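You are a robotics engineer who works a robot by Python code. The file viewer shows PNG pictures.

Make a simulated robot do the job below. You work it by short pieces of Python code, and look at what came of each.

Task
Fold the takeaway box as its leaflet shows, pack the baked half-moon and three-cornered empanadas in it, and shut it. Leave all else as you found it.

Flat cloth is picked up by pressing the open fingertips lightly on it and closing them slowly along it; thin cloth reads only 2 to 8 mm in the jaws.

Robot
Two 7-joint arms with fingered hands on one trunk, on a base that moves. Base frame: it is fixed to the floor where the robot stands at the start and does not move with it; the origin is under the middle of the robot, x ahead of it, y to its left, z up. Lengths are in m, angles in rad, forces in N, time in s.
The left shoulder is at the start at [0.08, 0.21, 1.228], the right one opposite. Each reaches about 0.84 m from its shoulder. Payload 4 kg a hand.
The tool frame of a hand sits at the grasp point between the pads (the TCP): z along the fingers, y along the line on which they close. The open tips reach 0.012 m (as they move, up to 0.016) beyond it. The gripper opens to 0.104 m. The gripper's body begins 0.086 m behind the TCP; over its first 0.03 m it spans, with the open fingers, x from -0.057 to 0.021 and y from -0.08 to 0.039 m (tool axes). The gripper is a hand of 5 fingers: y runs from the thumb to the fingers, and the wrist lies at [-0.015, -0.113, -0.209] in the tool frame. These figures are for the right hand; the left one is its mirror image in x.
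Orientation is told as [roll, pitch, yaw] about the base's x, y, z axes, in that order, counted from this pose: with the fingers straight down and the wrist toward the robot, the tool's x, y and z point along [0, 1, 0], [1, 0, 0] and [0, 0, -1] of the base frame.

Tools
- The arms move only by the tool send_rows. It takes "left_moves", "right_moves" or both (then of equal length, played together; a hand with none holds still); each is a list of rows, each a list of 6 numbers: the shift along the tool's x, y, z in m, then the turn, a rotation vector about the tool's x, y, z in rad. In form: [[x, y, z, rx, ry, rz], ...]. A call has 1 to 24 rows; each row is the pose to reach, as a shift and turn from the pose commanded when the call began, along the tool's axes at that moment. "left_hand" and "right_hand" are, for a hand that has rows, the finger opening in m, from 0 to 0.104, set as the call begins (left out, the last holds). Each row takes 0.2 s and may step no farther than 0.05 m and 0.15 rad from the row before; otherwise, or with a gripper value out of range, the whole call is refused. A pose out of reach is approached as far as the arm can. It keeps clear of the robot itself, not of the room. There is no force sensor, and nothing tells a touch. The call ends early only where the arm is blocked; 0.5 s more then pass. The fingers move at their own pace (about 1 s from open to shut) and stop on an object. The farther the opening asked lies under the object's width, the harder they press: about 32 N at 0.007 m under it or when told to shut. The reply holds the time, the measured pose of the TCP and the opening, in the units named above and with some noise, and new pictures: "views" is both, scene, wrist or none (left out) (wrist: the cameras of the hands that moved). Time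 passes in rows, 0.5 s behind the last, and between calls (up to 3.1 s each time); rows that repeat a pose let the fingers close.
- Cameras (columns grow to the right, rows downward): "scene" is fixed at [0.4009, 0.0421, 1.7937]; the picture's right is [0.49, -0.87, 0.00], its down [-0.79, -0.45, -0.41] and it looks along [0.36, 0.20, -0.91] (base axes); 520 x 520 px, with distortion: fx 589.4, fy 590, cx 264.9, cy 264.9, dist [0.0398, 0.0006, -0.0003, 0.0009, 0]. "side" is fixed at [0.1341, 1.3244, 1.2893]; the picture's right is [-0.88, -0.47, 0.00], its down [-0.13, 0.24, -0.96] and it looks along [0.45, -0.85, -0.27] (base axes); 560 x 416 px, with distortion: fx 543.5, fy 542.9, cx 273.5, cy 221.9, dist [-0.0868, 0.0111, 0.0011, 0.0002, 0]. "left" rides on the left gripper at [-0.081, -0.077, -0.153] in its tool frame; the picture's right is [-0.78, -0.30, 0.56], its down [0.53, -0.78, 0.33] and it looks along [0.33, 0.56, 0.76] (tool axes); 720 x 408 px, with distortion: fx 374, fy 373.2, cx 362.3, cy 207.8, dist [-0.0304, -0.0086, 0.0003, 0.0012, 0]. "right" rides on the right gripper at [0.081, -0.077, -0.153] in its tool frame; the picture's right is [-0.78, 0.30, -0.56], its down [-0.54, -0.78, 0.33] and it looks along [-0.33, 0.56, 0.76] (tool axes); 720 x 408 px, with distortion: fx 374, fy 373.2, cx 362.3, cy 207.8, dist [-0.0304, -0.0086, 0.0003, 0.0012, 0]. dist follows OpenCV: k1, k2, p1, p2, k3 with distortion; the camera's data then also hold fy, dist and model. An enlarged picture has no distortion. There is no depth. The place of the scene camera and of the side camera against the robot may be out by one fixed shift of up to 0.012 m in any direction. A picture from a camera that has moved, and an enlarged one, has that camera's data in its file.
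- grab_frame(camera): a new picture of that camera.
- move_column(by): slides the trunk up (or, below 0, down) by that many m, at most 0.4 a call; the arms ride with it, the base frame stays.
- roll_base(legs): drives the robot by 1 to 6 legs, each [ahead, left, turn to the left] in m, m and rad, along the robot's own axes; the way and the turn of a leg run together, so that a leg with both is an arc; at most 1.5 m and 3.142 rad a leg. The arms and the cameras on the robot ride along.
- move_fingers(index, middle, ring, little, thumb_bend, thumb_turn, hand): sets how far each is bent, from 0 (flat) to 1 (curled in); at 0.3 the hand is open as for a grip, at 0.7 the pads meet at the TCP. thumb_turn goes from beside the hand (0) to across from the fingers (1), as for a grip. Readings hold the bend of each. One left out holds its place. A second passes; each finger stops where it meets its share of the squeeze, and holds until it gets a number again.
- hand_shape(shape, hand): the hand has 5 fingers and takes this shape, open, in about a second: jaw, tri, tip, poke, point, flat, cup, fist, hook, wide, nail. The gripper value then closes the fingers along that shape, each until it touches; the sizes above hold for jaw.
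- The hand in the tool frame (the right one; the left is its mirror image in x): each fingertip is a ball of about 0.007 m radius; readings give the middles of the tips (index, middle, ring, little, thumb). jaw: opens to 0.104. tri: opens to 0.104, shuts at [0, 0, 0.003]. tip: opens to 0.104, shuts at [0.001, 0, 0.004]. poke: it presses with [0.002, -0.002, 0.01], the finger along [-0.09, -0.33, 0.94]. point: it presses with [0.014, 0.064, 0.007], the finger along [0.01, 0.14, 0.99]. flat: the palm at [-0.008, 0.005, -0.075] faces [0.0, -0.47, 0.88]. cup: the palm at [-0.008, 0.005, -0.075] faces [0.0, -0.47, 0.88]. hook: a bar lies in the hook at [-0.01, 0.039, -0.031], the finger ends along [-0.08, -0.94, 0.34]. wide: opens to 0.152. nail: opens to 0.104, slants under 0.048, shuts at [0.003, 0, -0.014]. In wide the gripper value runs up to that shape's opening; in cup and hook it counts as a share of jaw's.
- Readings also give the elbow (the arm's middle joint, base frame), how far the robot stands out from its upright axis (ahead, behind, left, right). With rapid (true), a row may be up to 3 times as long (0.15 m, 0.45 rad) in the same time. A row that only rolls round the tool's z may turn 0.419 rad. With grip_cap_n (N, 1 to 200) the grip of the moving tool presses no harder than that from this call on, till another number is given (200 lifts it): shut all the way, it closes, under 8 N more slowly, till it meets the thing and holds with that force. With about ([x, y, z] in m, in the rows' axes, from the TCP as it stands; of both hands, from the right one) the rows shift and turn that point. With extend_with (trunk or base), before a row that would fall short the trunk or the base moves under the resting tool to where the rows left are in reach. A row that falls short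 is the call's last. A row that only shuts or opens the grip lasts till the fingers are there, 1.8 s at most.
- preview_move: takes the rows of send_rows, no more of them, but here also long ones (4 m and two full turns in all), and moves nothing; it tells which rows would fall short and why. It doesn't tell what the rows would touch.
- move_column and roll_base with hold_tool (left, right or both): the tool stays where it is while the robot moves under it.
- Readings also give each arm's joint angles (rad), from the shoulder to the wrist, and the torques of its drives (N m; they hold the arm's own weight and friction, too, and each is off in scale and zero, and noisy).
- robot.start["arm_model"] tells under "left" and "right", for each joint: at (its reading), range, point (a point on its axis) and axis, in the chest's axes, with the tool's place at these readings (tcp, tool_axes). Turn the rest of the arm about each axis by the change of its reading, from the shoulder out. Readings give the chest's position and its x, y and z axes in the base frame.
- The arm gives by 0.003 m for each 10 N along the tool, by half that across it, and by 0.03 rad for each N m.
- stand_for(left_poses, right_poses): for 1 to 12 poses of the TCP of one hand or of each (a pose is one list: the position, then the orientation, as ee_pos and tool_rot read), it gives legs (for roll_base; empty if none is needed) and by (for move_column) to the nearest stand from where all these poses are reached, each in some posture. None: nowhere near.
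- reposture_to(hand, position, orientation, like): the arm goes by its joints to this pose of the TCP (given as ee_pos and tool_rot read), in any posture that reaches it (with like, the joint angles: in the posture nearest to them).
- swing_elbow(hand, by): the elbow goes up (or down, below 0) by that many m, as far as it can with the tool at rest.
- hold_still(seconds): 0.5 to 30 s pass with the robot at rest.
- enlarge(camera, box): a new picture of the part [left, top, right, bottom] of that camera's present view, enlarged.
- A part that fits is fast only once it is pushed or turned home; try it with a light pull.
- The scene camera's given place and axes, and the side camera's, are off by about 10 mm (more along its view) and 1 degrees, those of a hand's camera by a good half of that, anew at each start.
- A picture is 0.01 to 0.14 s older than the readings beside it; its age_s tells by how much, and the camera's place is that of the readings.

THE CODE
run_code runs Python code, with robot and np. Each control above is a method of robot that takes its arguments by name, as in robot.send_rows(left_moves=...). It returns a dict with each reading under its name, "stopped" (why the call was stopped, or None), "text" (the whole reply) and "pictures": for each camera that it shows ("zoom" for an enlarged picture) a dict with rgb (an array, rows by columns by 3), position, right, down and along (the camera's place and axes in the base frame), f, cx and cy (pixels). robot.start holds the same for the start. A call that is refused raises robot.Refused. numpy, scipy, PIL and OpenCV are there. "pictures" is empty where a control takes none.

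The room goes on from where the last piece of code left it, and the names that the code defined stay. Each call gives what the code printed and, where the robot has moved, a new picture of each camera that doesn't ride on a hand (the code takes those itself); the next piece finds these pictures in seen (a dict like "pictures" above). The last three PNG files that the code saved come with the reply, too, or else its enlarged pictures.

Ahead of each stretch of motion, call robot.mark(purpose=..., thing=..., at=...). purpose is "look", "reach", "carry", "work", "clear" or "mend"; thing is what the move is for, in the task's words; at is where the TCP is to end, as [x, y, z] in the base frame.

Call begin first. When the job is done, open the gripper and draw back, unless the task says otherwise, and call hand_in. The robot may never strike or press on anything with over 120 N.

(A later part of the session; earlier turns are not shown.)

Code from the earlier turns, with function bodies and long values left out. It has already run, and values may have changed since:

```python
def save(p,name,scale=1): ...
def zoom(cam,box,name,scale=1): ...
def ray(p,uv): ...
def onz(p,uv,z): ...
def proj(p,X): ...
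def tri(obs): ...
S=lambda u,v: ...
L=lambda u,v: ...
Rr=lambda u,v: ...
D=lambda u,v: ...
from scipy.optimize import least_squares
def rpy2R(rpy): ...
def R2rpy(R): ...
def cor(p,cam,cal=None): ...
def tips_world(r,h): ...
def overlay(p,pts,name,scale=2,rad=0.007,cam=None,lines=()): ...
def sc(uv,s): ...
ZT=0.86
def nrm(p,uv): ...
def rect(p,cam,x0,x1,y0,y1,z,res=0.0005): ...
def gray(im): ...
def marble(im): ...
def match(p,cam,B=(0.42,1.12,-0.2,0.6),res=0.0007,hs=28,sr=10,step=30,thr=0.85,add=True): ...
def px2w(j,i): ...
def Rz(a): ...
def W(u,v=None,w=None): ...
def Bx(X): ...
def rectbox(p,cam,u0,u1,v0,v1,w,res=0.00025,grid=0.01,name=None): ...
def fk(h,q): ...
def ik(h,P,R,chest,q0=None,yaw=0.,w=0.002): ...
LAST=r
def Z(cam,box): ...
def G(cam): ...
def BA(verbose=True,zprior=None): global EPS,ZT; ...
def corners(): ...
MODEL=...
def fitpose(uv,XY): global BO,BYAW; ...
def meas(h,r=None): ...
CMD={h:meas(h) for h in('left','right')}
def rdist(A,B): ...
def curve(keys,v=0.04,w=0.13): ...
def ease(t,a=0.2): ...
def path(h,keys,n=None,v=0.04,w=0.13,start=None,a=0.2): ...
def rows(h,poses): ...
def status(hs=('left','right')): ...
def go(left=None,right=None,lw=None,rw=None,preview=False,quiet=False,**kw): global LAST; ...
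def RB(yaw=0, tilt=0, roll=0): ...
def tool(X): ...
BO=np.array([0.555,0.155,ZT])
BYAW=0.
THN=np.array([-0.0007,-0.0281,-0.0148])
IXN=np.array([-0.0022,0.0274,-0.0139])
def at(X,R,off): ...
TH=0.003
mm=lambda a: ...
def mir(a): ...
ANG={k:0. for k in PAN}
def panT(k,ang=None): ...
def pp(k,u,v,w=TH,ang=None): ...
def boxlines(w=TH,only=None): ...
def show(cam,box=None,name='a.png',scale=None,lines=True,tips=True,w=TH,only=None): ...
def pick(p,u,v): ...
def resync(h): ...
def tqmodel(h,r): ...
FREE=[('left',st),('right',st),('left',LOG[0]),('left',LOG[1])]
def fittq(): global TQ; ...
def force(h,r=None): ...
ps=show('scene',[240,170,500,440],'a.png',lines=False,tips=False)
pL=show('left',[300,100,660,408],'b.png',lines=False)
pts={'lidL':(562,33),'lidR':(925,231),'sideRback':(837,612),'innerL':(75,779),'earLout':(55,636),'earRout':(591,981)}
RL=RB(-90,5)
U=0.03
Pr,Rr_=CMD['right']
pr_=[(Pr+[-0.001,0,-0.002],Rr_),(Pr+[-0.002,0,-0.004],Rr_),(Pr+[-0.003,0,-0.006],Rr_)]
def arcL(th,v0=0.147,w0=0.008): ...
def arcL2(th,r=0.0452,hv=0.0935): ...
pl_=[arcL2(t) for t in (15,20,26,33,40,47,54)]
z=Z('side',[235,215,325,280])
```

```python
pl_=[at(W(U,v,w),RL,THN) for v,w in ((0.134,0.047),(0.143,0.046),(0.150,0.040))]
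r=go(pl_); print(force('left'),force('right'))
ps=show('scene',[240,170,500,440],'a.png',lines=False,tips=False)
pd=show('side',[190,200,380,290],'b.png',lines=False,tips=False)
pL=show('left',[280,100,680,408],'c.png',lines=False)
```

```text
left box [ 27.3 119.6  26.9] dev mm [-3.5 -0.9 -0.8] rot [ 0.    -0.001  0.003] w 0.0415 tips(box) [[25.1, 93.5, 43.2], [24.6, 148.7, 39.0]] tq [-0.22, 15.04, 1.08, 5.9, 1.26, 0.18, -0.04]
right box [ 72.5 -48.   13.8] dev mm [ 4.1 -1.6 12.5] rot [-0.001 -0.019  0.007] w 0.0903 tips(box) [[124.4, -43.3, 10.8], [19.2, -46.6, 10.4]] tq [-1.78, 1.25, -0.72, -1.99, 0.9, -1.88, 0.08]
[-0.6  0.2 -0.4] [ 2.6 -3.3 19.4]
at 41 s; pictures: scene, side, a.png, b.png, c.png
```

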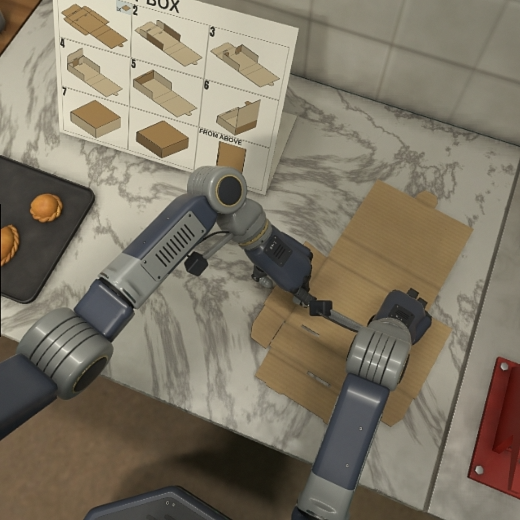

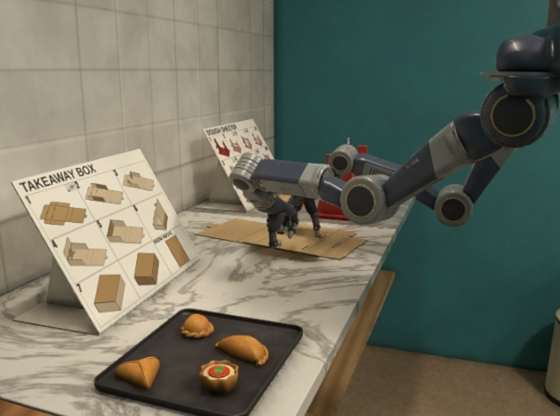

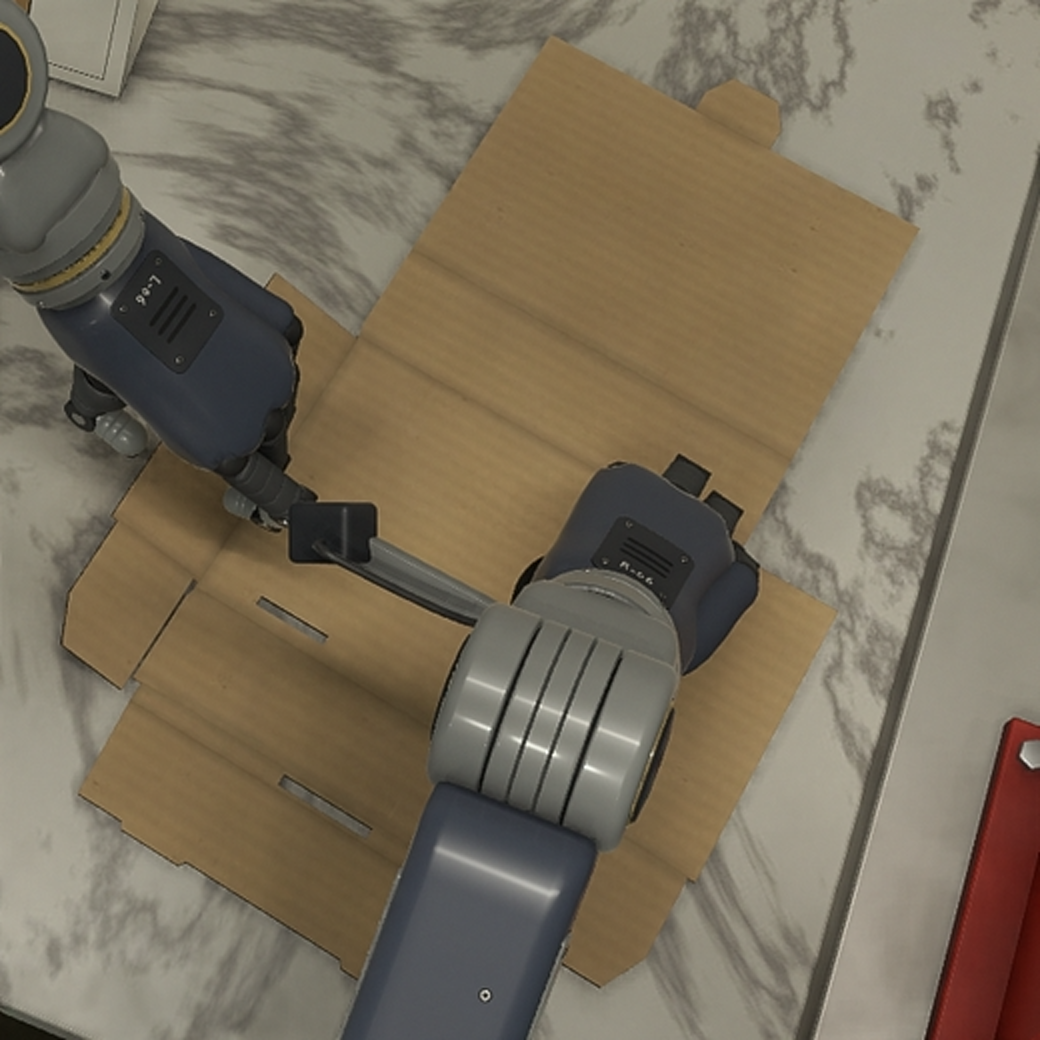

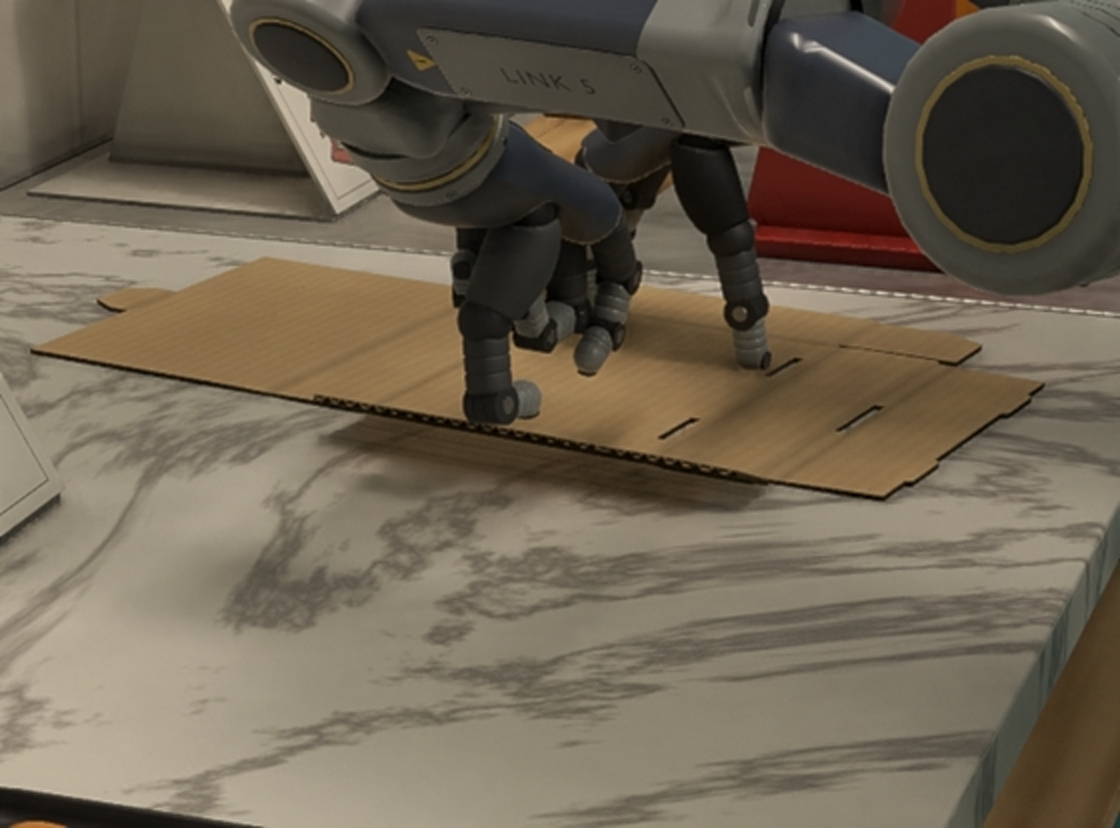

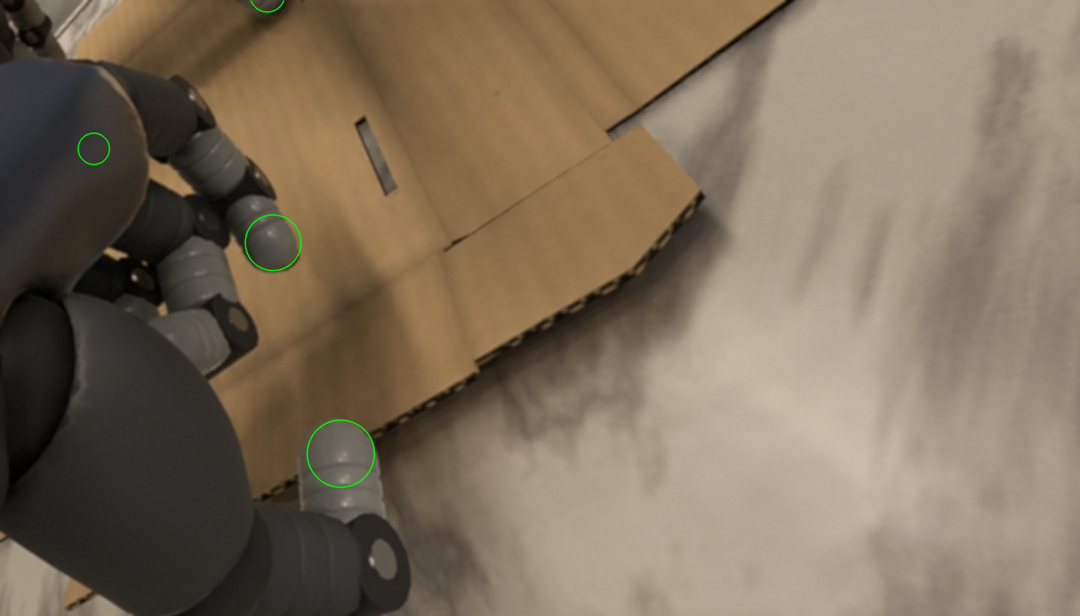

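```python
FP={'lidL':('lid',.3317,.0975),'lidR':('lid',.3317,-.0975),'sLb':('sL',.141,.145),'sRb':('sR',.141,-.145),'sLf':('sL',.0025,.145),'sRf':('sR',.0025,-.145),
'innerL':('inner',-.1035,.0905),'innerR':('inner',-.1035,-.0905),'eLout':('eL',-.056,.132),'eRout':('eR',-.056,-.132),'eLin':('eL',-.056,.0995),'eRin':('eR',-.056,-.0995),'eLch':('eL',-.036,.142),'eRch':('eR',-.036,-.142),
'frontL':('front',-.0485,.0975),'frontR':('front',-.0485,-.0975),'backL':('back',.194,.0975),'backR':('back',.194,-.0975),'bL':('base',.1425,.096),'bR':('base',.1425,-.096),'fL':('base',0,.096),'fR':('base',0,-.096),
'tabL':('tab',.3575,.012),'tabR':('tab',.3575,-.012),'slotLL':('base',.0098,.070),'slotLR':('base',.0098,.036),'slotRL':('base',.0098,-.036),'slotRR':('base',.0098,-.070),'tsL':('strip',-.0528,.021),'tsR':('strip',-.0528,-.021)}
def fit(obs,free=(),pose=True):
    # obs: list of (picture,{name:(u,v[,w])})
    global BO,BYAW
    O=[(k,ray(*pick(p,*uv[:2])),uv[2] if len(uv)>2 else TH) for p,d in obs for k,uv in d.items()]
    x0=np.r_[BO[:2],BYAW,[np.radians(ANG[k]) for k in free]]
    def f(x):
        global BO,BYAW
        if pose: BO=np.r_[x[:2],ZT]; BYAW=x[2]
        for i,k in enumerate(free): ANG[k]=np.degrees(x[3+i])
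        r=[]
        for k,(o,v),w in O:
            d=pp(*(FP[k] if isinstance(k,str) else k),w)-o; r.append(d-v*(d@v))
        return np.r_[np.concatenate(r),(x-x0)*2e-4]
    s=least_squares(f,x0); f(s.x)
    print('box',BO,round(np.degrees(BYAW),2),{k:round(ANG[k],1) for k in ANG if ANG[k]},'res',dict(zip([o[0] for o in O],np.round(1e3*np.linalg.norm(s.fun[:3*len(O)].reshape(-1,3),axis=1),1).tolist())))
ANG['sL']=23
fit([(ps,{'lidL':(552,36),'lidR':(918,229),'sRb':(837,611),'innerL':(79,793),'eRout':(600,987),'sLb':(275,273),'eLout':(63,643)}),(pd,{'sLb':(314,396),'lidL':(32,350),'innerL':(884,495),'innerR':(1044,384)})],['sL'])
for n,uv in [('slotLL',(392,191)),('slotLR',(362,120))]: print(n,Bx(onz(*pick(pL,*uv),ZT+TH))*1e3)
status()
```

```text
box [0.6821 0.0502 0.8497] -2.2 {'sL': np.float64(21.6)} res {'lidL': 0.9, 'lidR': 0.4, 'sRb': 0.4, 'innerL': 1.1, 'eRout': 1.0, 'sLb': 0.9, 'eLout': 0.2, 'innerR': 0.9}
slotLL [ 8.2667 70.9886  3.    ]
slotLR [ 7.8993 38.6103  3.    ]
left box [ 31.9 121.7  26.9] dev mm [-3.5 -0.9 -0.8] rot [ 0.    -0.001  0.003] w 0.0415 tips(box) [[29.3, 95.7, 43.2], [29.7, 150.9, 39.0]] tq [-0.22, 15.04, 1.08, 5.9, 1.26, 0.18, -0.04]
right box [ 74.  -46.7  13.8] dev mm [ 4.1 -1.6 12.5] rot [-0.001 -0.019  0.007] w 0.0903 tips(box) [[126.0, -43.0, 10.8], [20.7, -44.3, 10.4]] tq [-1.78, 1.25, -0.72, -1.99, 0.9, -1.88, 0.08]
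at 41 s; pictures: none, as the robot has not moved
```

```python
resync('left')
U=0.036; RL=RB(-90,11)
def pushS(s,th,R,u,r=0.040,off=0.0085,tip=None):
    t=np.radians(th); return at(W(u,s*(0.096+r*np.cos(t)+off*np.sin(t)),0.0015+r*np.sin(t)-off*np.cos(t)),R,THN if tip is None else tip)
pl_=[at(W(0.032,0.155,0.027),RB(-90,8),THN),at(W(0.034,0.153,0.015),RL,THN),at(W(U,0.145,0.0125),RL,THN),at(W(U,0.137,0.013),RL,THN)]
pl_+=[pushS(1,t,RL,U) for t in (37,50,65,80,95,107,116,120)]
go(pl_,preview=True)
```

```text
12 rows: every row is in reach
left fingertips at the last pose, as now bent (base frame): [[0.72, 0.078, 0.9], [0.732, 0.114, 0.926], [0.748, 0.118, 0.934], [0.759, 0.12, 0.94], [0.722, 0.132, 0.89]]
at 41 s; pictures: scene, side
```

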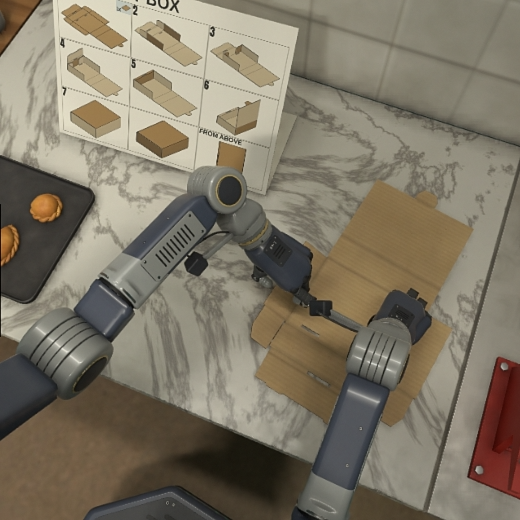

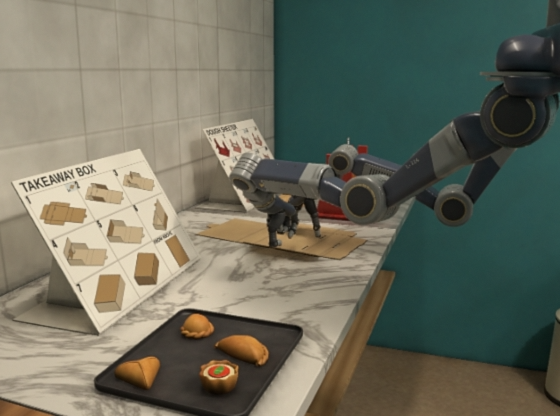

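```python
def seg(a,b,r,n=5): return [(*(np.array(a)+(np.array(b)-np.array(a))*t),r) for t in np.linspace(0,1,n)]
def handS(h,tips=None):
    tips=np.array(LAST[h+'_fingertips'] if tips is None else tips,float).copy()
    if h=='left': tips[:,0]*=-1
    S=[]
    for x in (0.006,-0.017,-0.04): S+=seg((x*0.6-0.006,-0.058,-0.132),(x,0.018,-0.074),0.018,6)
    S+=seg((-0.015,-0.07,-0.152),(-0.015,-0.113,-0.209),0.042,3)+seg((-0.035,-0.113,-0.209),(0.005,-0.113,-0.209),0.046,2)
    S+=[(0.085,-0.084,-0.162,0.025)]+seg((0.08,-0.09,-0.17),(0.02,-0.095,-0.18),0.014,4)
    th=tips[4]; ip=th+([0,-0.019,-0.004] if th[2]<-0.008 else [0,0,-0.019])
    S+=seg((-0.003,-0.04,-0.10),(0,(ip[1]-0.04)/2-0.003,-0.055),0.015,4)+seg((0,(ip[1]-0.04)/2-0.003,-0.055),ip,0.0095,4)+seg(ip,th,0.0075,3)
    for i,x in enumerate((0.009,-0.009,-0.027,-0.044)):
        t=tips[i]; mcp=np.array([x,0.024,-0.068])
        if t[2]<-0.035: pip=np.array([x,0.029,-0.032]); dip=np.array([x,0.006,-0.031])
        elif t[2]<-0.008 and i<3: pip=np.array([x,0.053,-0.043]); dip=t+[0,0.015,-0.009]
        else: pip=np.array([x,0.3*t[1]+0.028,-0.036]); dip=t+[0,0,-0.017]
        S+=seg(mcp,pip,0.009,4)+seg(pip,dip,0.008,3)+seg(dip,t,0.007,3)
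    S=np.array(S)
    if h=='left': S[:,0]*=-1
    return S
def handW(h,pose,tips=None):
    S=handS(h,tips); return S[:,:3]@pose[1].T+pose[0],S[:,3]
def gap(Lp=None,Rp=None,tl=None,tr=None):
    Lp=Lp or [CMD['left']]; Rp=Rp or [CMD['right']]; n=max(len(Lp),len(Rp)); out=[]
    for i in range(n):
        a,ra=handW('left',Lp[min(i,len(Lp)-1)],tl); b,rb=handW('right',Rp[min(i,len(Rp)-1)],tr)
        out.append((np.linalg.norm(a[:,None]-b[None],axis=2)-ra[:,None]-rb[None]).min())
    return np.round(np.array(out)*1e3)
print(gap(pl_,[meas('right')]))
r=go(pl_); print(force('left'),force('right'))
ANG['sL']=120
pd=show('side',[220,200,340,290],'b.png',tips=False)
pL=show('left',[280,100,680,408],'c.png')
```

```text
[74. 83. 81. 76. 70. 61. 52. 43. 38. 35. 33. 31.]
left box [37.8 54.4 32.8] dev mm [1.1 1.4 1.6] rot [ 0.004 -0.002  0.002] w 0.0411 tips(box) [[35.6, 30.1, 51.6], [36.2, 84.0, 43.7]] tq [-1.49, 15.47, 1.24, 6.14, 2.11, 0.42, -0.03]
right box [ 73.3 -46.   14. ] dev mm [ 3.4 -0.9 12.7] rot [-0.004 -0.022  0.009] w 0.0908 tips(box) [[125.2, -42.2, 11.2], [20.0, -43.7, 10.5]] tq [-1.72, 1.24, -0.71, -1.93, 0.97, -1.73, 0.1]
[-1.   3.4 -0.2] [ 1.8 -3.4 19.6]
at 44 s; pictures: scene, side, b.png, c.png
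```

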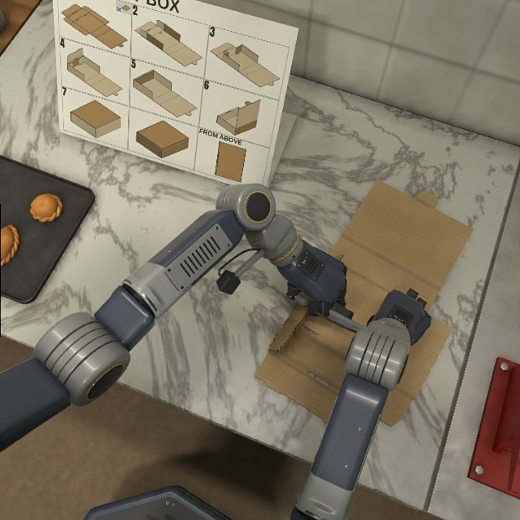

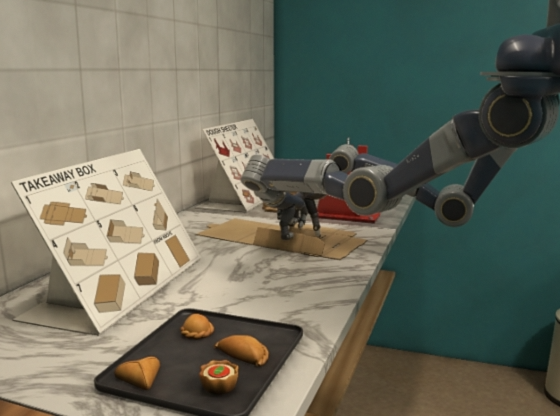

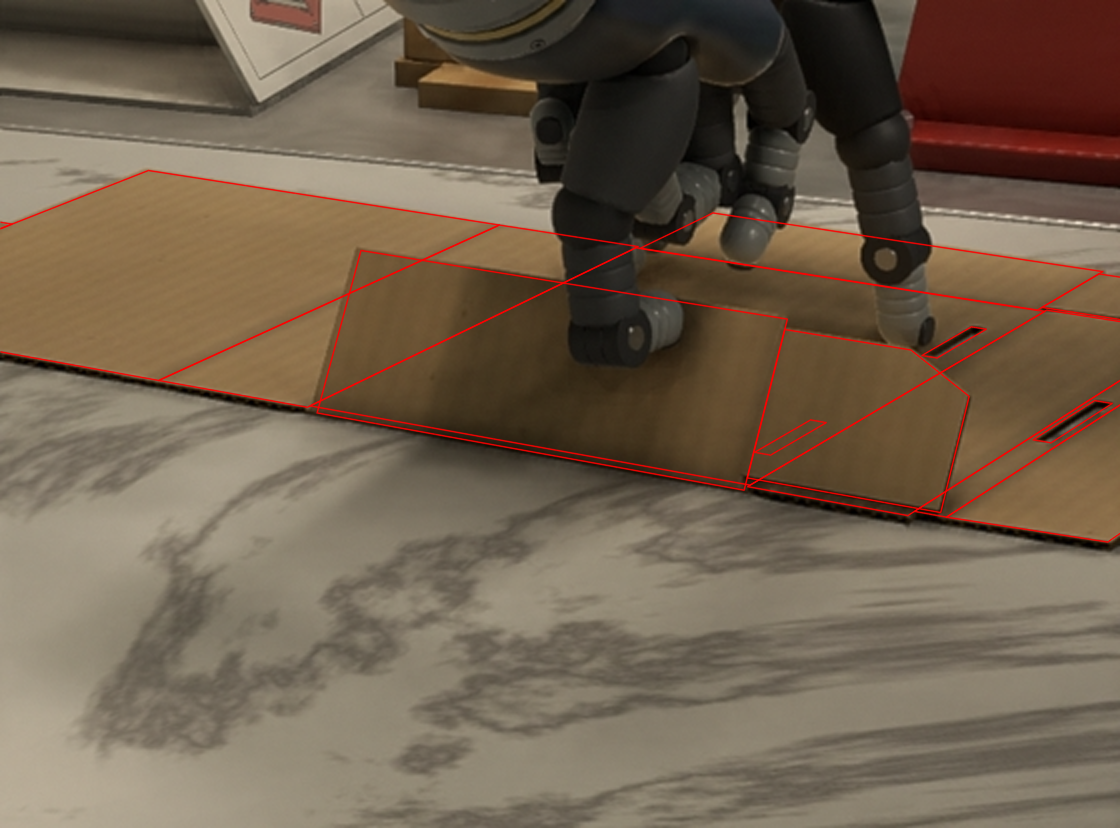

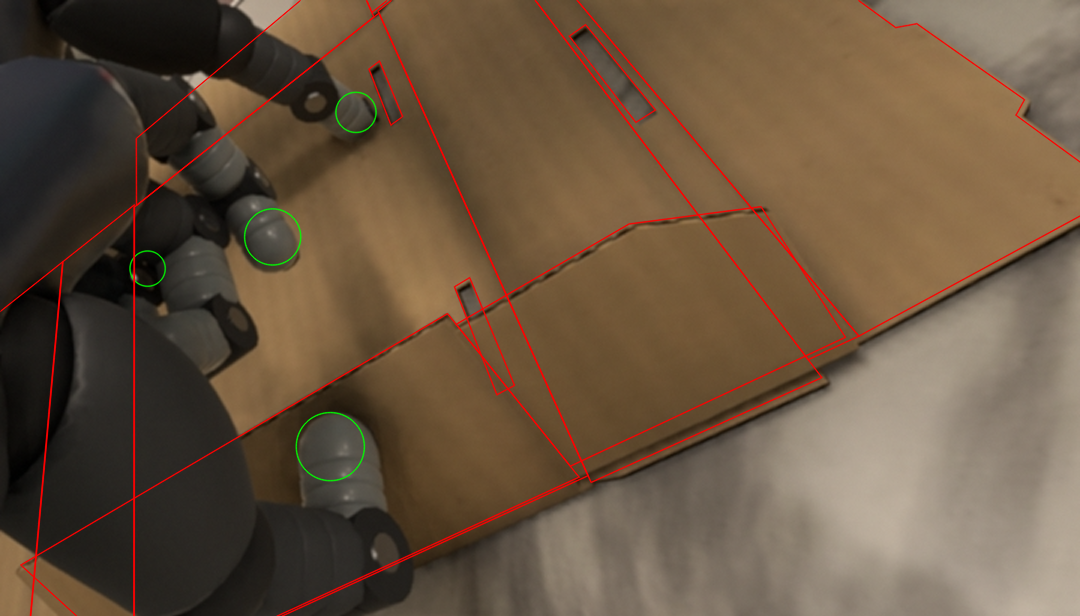

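```python
MID=(THN+IXN)/2
k=at(W(0.036,0.096,0.0435),RB(-90,0),MID)
pl_=path('left',[k],n=5)
r=go(pl_); print(force('left'),force('right'))
ANG['sL']=90
pd=show('side',[220,200,340,290],'b.png',tips=False)
pL=show('left',[280,100,680,408],'c.png')
ps=show('scene',[240,240,400,400],'a.png',tips=False)
```

```text
left box [39.6 95.1 29.5] dev mm [ 2.2 -0.7  0.4] rot [-0.003 -0.004  0.003] w 0.041 tips(box) [[37.5, 67.7, 43.5], [36.3, 124.1, 44.3]] tq [-0.29, 15.22, 1.23, 6.03, 1.22, 0.19, 0.01]
right box [ 73.6 -46.3  13.5] dev mm [ 3.7 -1.2 12.2] rot [-0.001 -0.016  0.009] w 0.0893 tips(box) [[125.5, -42.5, 10.4], [20.3, -44.0, 10.3]] tq [-1.67, 0.53, -0.67, -1.34, 0.78, -1.62, 0.15]
[-0.2  0.3 -0.6] [ 2.1 -3.1 19.1]
at 46 s; pictures: scene, side, b.png, c.png, a.png
```

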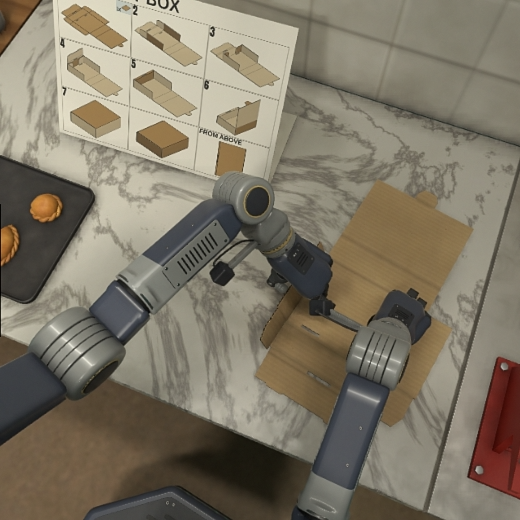

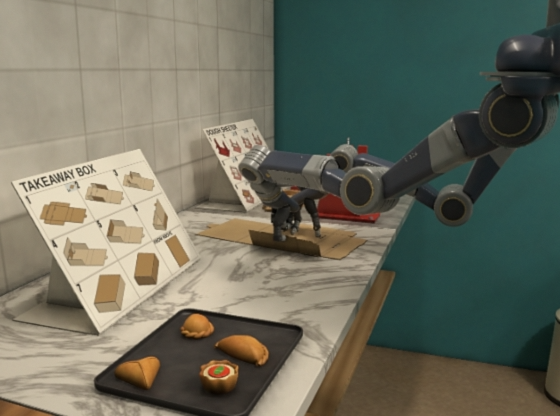

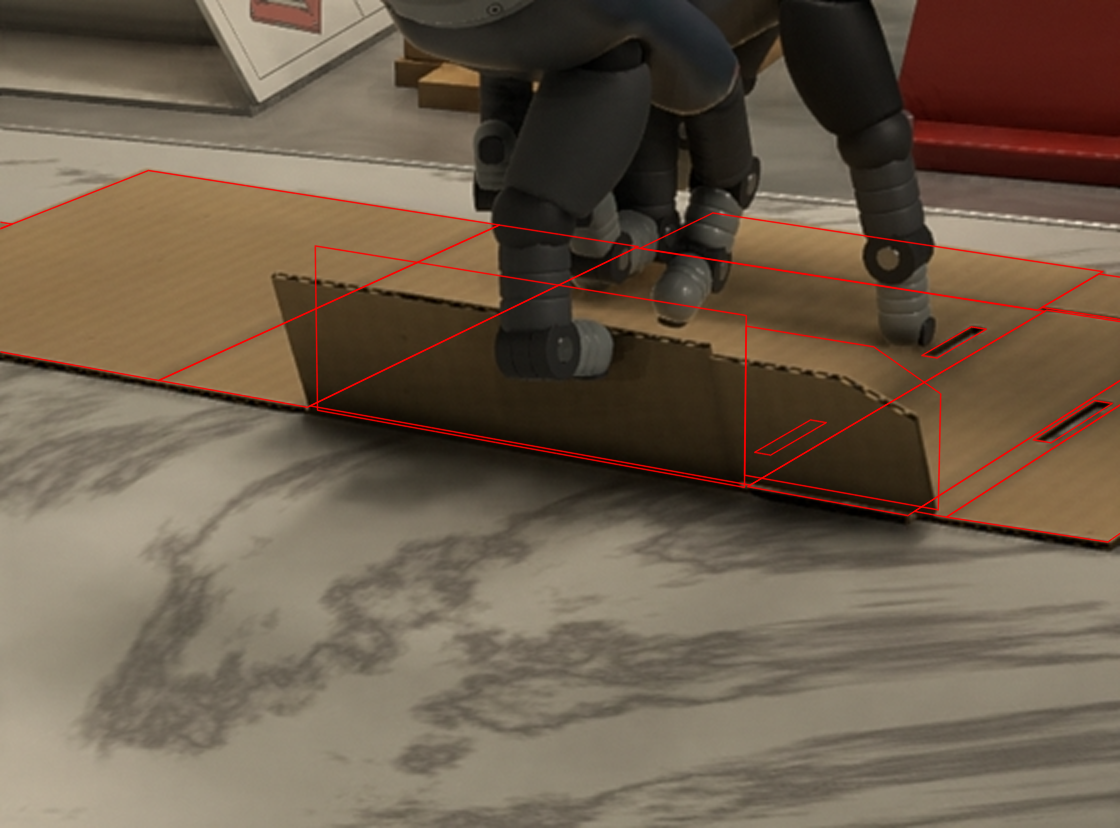

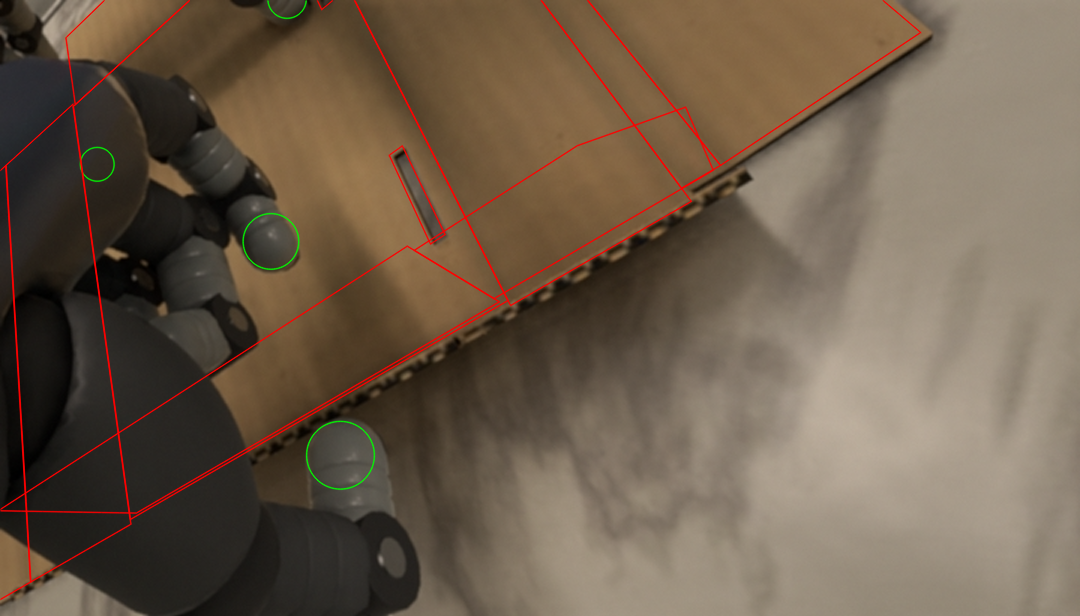

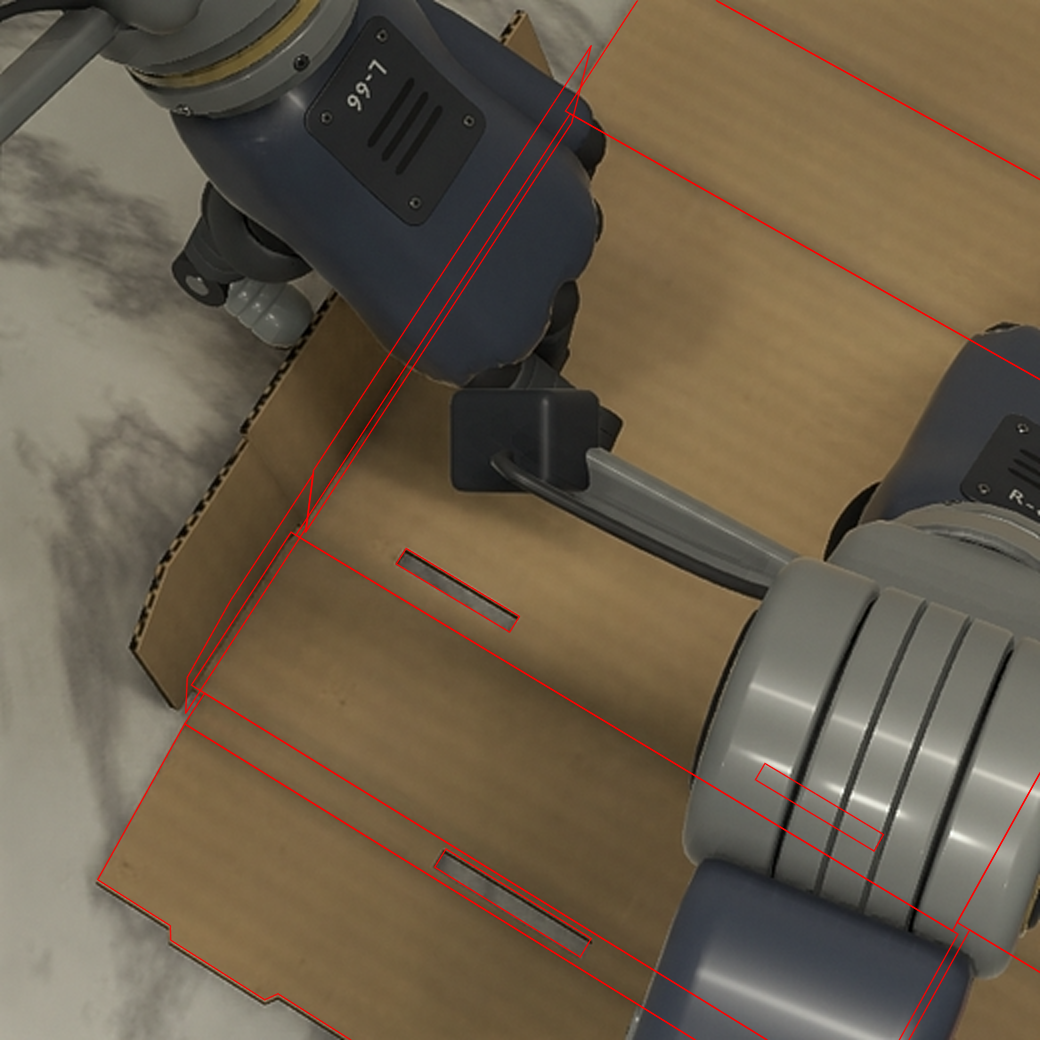

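```python
ANG['sL']=66
fit([(ps,{'sLb':(525,13),'sLf':(245,428),'eLout':(136,646)}),(pd,{'sLb':(278,273),'sLf':(711,345)})],['sL'],pose=False)
ths=(76,90,105,120,132,143,150,155); tl=(3,6,9,12,15,18,20,21); offs=(8.5,8.7,9.7,10.3,10.5,10,9.5,9)
pl_=[pushS(1,t,RB(-90,a),0.033,r=0.041,off=o/1e3-0.001) for t,a,o in zip(ths,tl,offs)]
print(gap(pl_,[meas('right')])); go(pl_,preview=True)
r=go(pl_); print(force('left'),force('right'))
ANG['sL']=155
pd=show('side',[220,200,340,290],'b.png',tips=False)
pL=show('left',[280,100,680,408],'c.png')
```

```text
box [0.6821 0.0502 0.8497] -2.2 {'sL': np.float64(66.3)} res {'sLb': 0.5, 'sLf': 0.3, 'eLout': 0.7}
[43. 37. 32. 31. 26. 22. 20. 18.]
8 rows: every row is in reach
left fingertips at the last pose, as now bent (base frame): [[0.716, 0.059, 0.895], [0.729, 0.099, 0.914], [0.745, 0.105, 0.922], [0.756, 0.108, 0.927], [0.717, 0.112, 0.876]]
left box [37.8 38.1 29.7] dev mm [4.4 7.2 7.4] rot [ 0.002 -0.006  0.007] w 0.0421 tips(box) [[35.6, 17.4, 52.5], [32.9, 70.1, 35.2]] tq [-5.37, 11.64, 0.46, 3.46, 2.51, 0.69, -0.11]
right box [ 72.9 -45.7  13.8] dev mm [ 3.  -0.5 12.5] rot [-0.006 -0.019  0.005] w 0.0899 tips(box) [[124.8, -42.0, 10.8], [20.6, -44.2, 10.2]] tq [-3.34, 2.04, -1.17, -1.42, 1.47, -1.53, 0.24]
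[-2.2 12.2  7.6] [ 1.9 -6.  18.4]
at 48 s; pictures: scene, side, b.png, c.png
```

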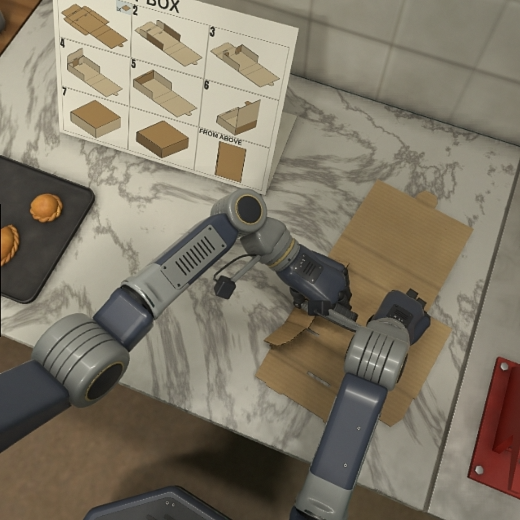

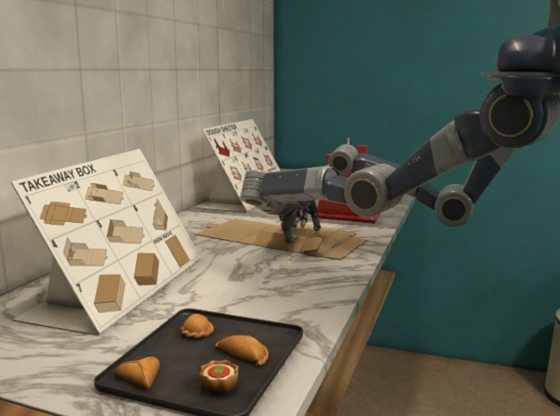

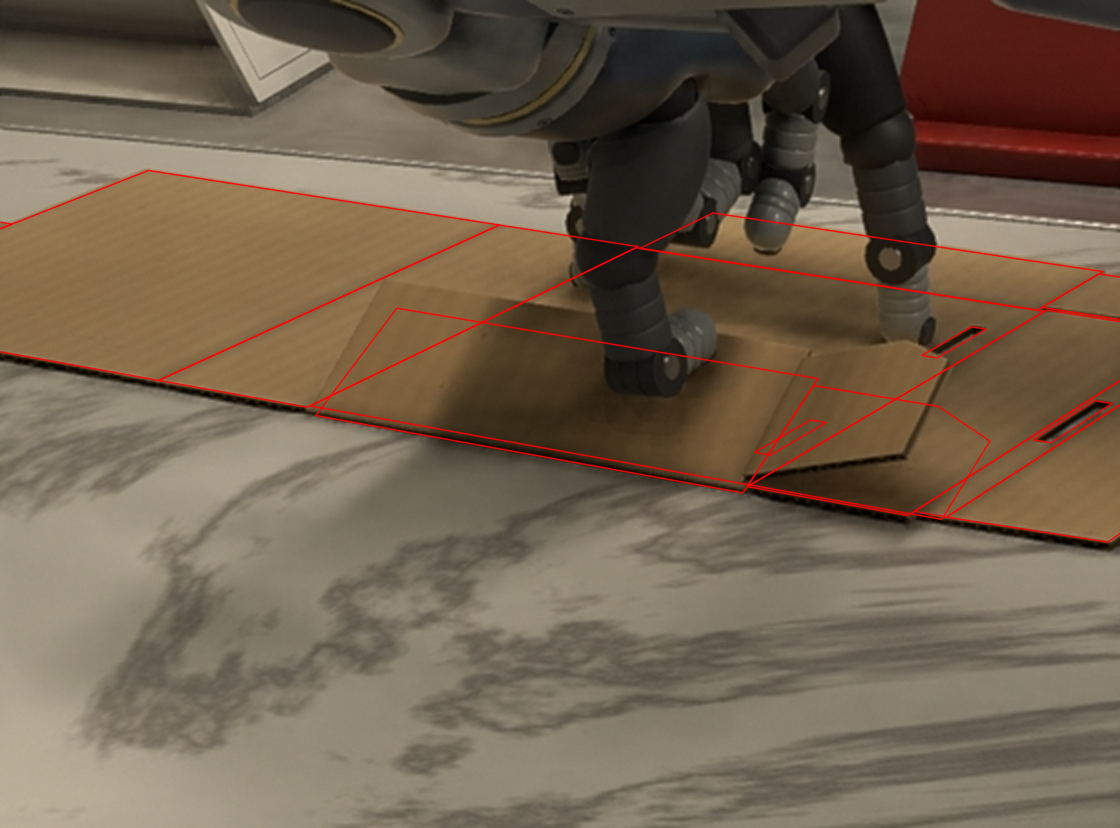

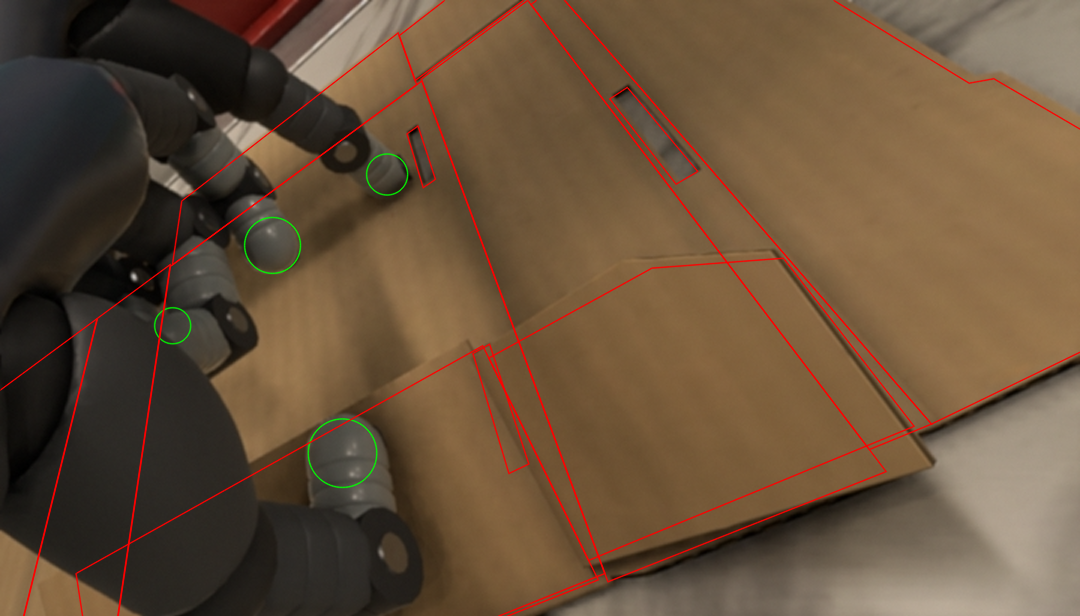

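```python
ANG['sL']=140; ANG['eL']=-20
fit([(pd,{'sLb':(383,282,0),'sLf':(806,348,0),'eLin':(905,455,0)}),(pL,{'sLf':(468,343,0),'eLin':(932,461,0),'eLout':(772,254,0)})],['sL','eL'],pose=False)
pl_=[pushS(1,t,RB(-90,a),0.034,r=0.041,off=0.010) for t,a in ((140,17),(122,12),(102,7))]+[at(W(0.036,v,w),RB(-90,a),MID) for v,w,a in ((0.089,0.0445,3),(0.099,0.043,0),(0.102,0.0425,0))]
r=go(pl_); print(force('left'),force('right'))
ANG['sL']=80; ANG['eL']=0
pd=show('side',[220,200,340,290],'b.png',tips=False,lines=False)
ps=show('scene',[240,240,400,400],'a.png',tips=False,lines=False)
```

```text
box [0.6821 0.0502 0.8497] -2.2 {'sL': np.float64(144.9), 'eL': np.float64(-21.0)} res {'sLb': 1.0, 'sLf': 0.9, 'eLin': 1.4, 'eLout': 0.9}
left box [ 39.5 100.6  27.9] dev mm [ 2.  -1.2 -0.2] rot [-0.001 -0.003  0.   ] w 0.0396 tips(box) [[37.3, 73.2, 41.9], [37.9, 127.5, 43.2]] tq [-0.23, 15.45, 1.06, 5.83, 1.16, 0.21, -0.04]
right box [ 73. -46.  14.] dev mm [ 3.1 -0.9 12.7] rot [-0.003 -0.021  0.007] w 0.0911 tips(box) [[125.0, -42.3, 11.1], [21.2, -43.5, 10.4]] tq [-1.47, 1.56, -0.41, -2.25, 0.76, -1.76, 0.12]
[-0.4  0.2 -0.5] [ 1.3 -2.8 20.1]
at 50 s; pictures: scene, side, b.png, a.png
```

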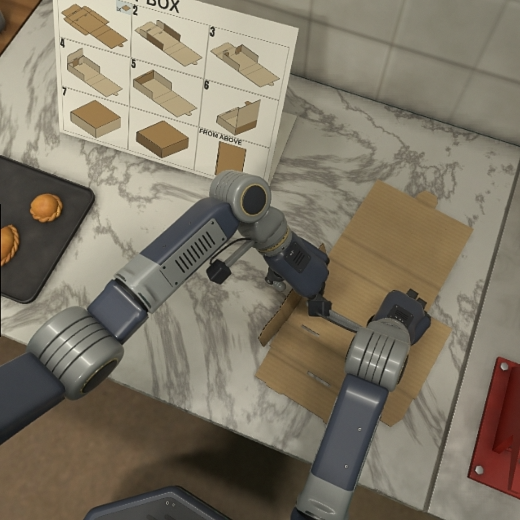

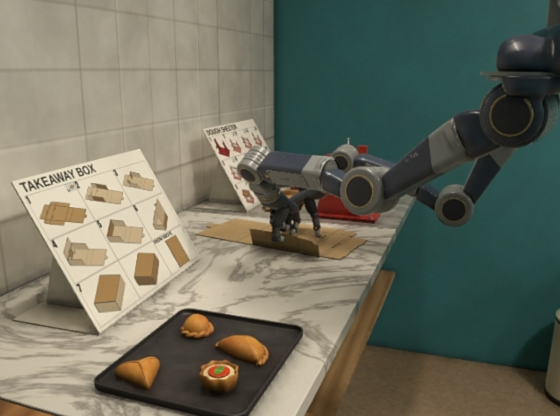

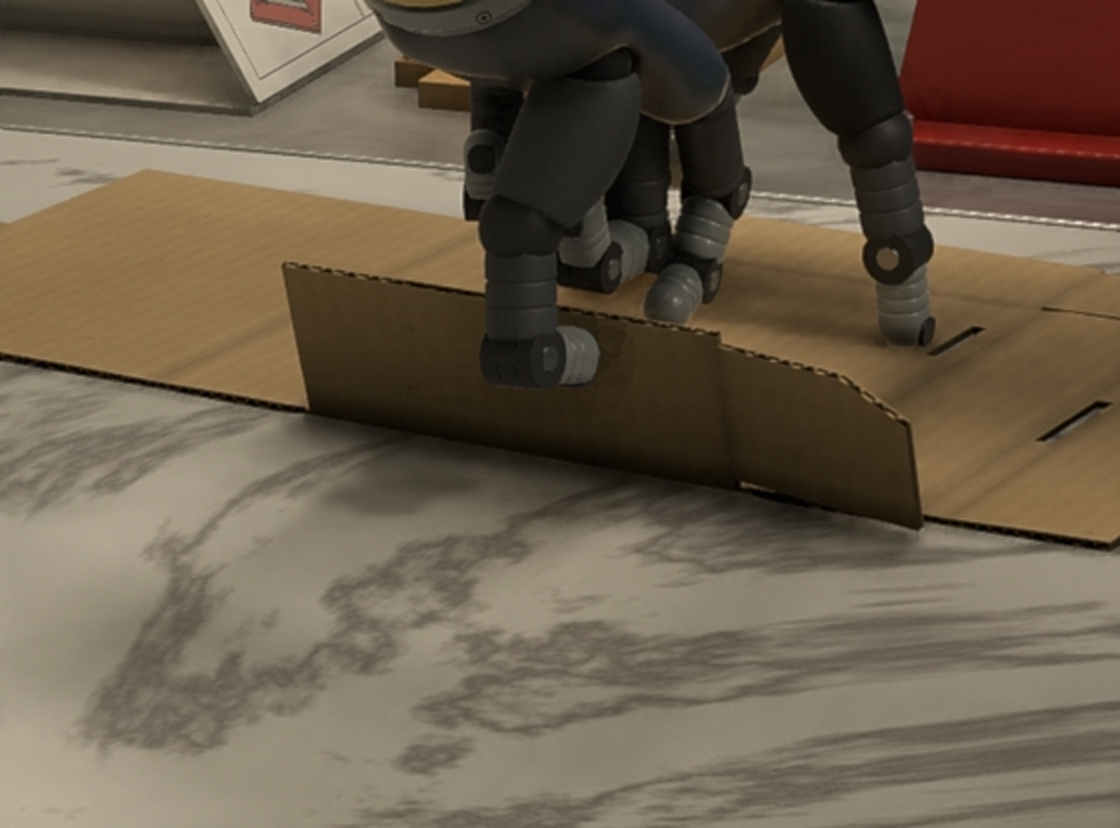

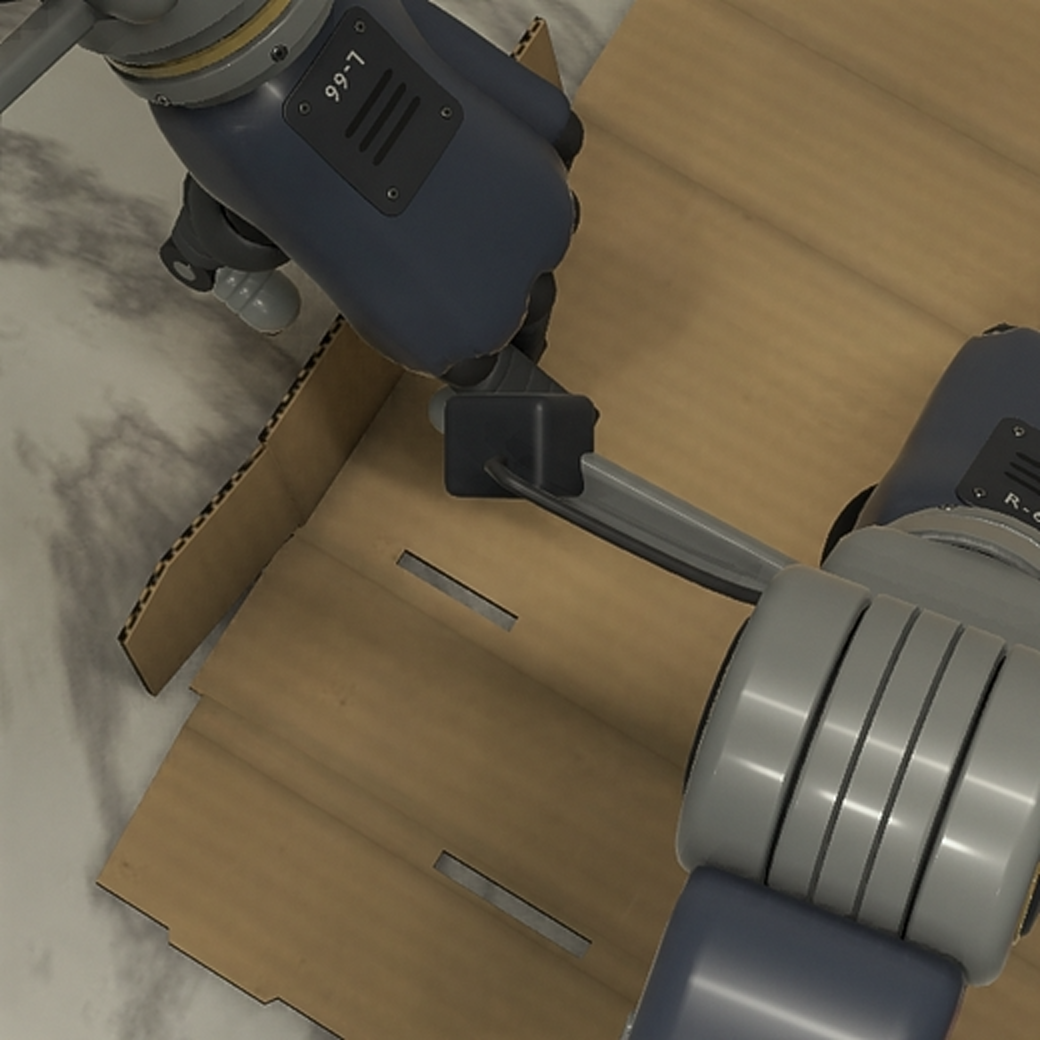

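```python
fit([(ps,{'sLb':(542,19),'sLf':(264,440),'eLout':(126,640),'eLin':(158,693)}),(pd,{'sLb':(287,263),'sLf':(720,334),'eLin':(923,526)})],['sL','eL'],pose=False)
```

```text
box [0.6821 0.0502 0.8497] -2.2 {'sL': np.float64(72.8), 'eL': np.float64(-7.8)} res {'sLb': 0.2, 'sLf': 0.2, 'eLout': 0.4, 'eLin': 0.2}
at 50 s; pictures: none, as the robot has not moved
```

```python
resync('left')
t=np.radians(72.8); RP=RB(-90,-10)
k=at(W(0.036,0.096+0.043*np.cos(t),0.0015+0.043*np.sin(t)),RP,[-0.002,0,-0.014])
pl_=path('left',[k],n=2,a=0); pl_+=[k]*2
Pr,Rr_=CMD['right']
pr_=path('right',[(Pr+[0.003,0,0.016],Rr_),(Pr+[-0.015,0.0,0.075],RB(12))],n=4)
robot.mark(purpose='reach',thing='left side wall of the takeaway box',at=[float(x) for x in k[0]])
r=go(pl_,pr_,lw=0.0,grip_cap_n=7); print(force('left'),force('right'))
FREE.append(('right',r)); fittq()
LAST=robot.hand_shape(shape='nail',hand='right')
print(LAST['left_fingertips'],LAST['right_fingertips'],LAST['left_width'])
pd=show('side',[220,200,340,290],'b.png',tips=False)
pL=show('left',[280,100,680,408],'c.png')
```

```text
left box [ 38.2 111.7  28.7] dev mm [ 0.2  0.6 -0. ] rot [-0.001  0.001  0.   ] w 0.0038 tips(box) [[34.0, 104.1, 40.8], [35.1, 121.7, 46.3]] tq [-0.02, 14.59, 1.11, 5.74, 0.63, 0.11, -0.03]
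right box [ 53.6 -45.8  76.7] dev mm [-1.2  0.1  0.4] rot [ 0.001 -0.003 -0.   ] w 0.0886 tips(box) [[103.0, -29.2, 72.9], [2.1, -56.7, 74.2]] tq [-0.24, 12.62, 0.05, 5.34, 0.1, 0.84, -0.01]
[-0.1 -0.6  0.2] [-0.2 -0.5  0.4]
[[-0.003, 0.0057, -0.0137], [0.0092, -0.0028, -0.0566], [0.0252, -0.0066, -0.0645], [0.0359, -0.0064, -0.0698], [-0.0035, -0.0126, -0.015]] [[0.0006, 0.0584, 0.0021], [-0.0096, -0.0032, -0.0446], [-0.0248, -0.0065, -0.0513], [-0.0363, -0.0093, -0.0557], [-0.0005, -0.0588, 0.0013]] 0.0015
at 53 s; pictures: scene, side, b.png, c.png
```

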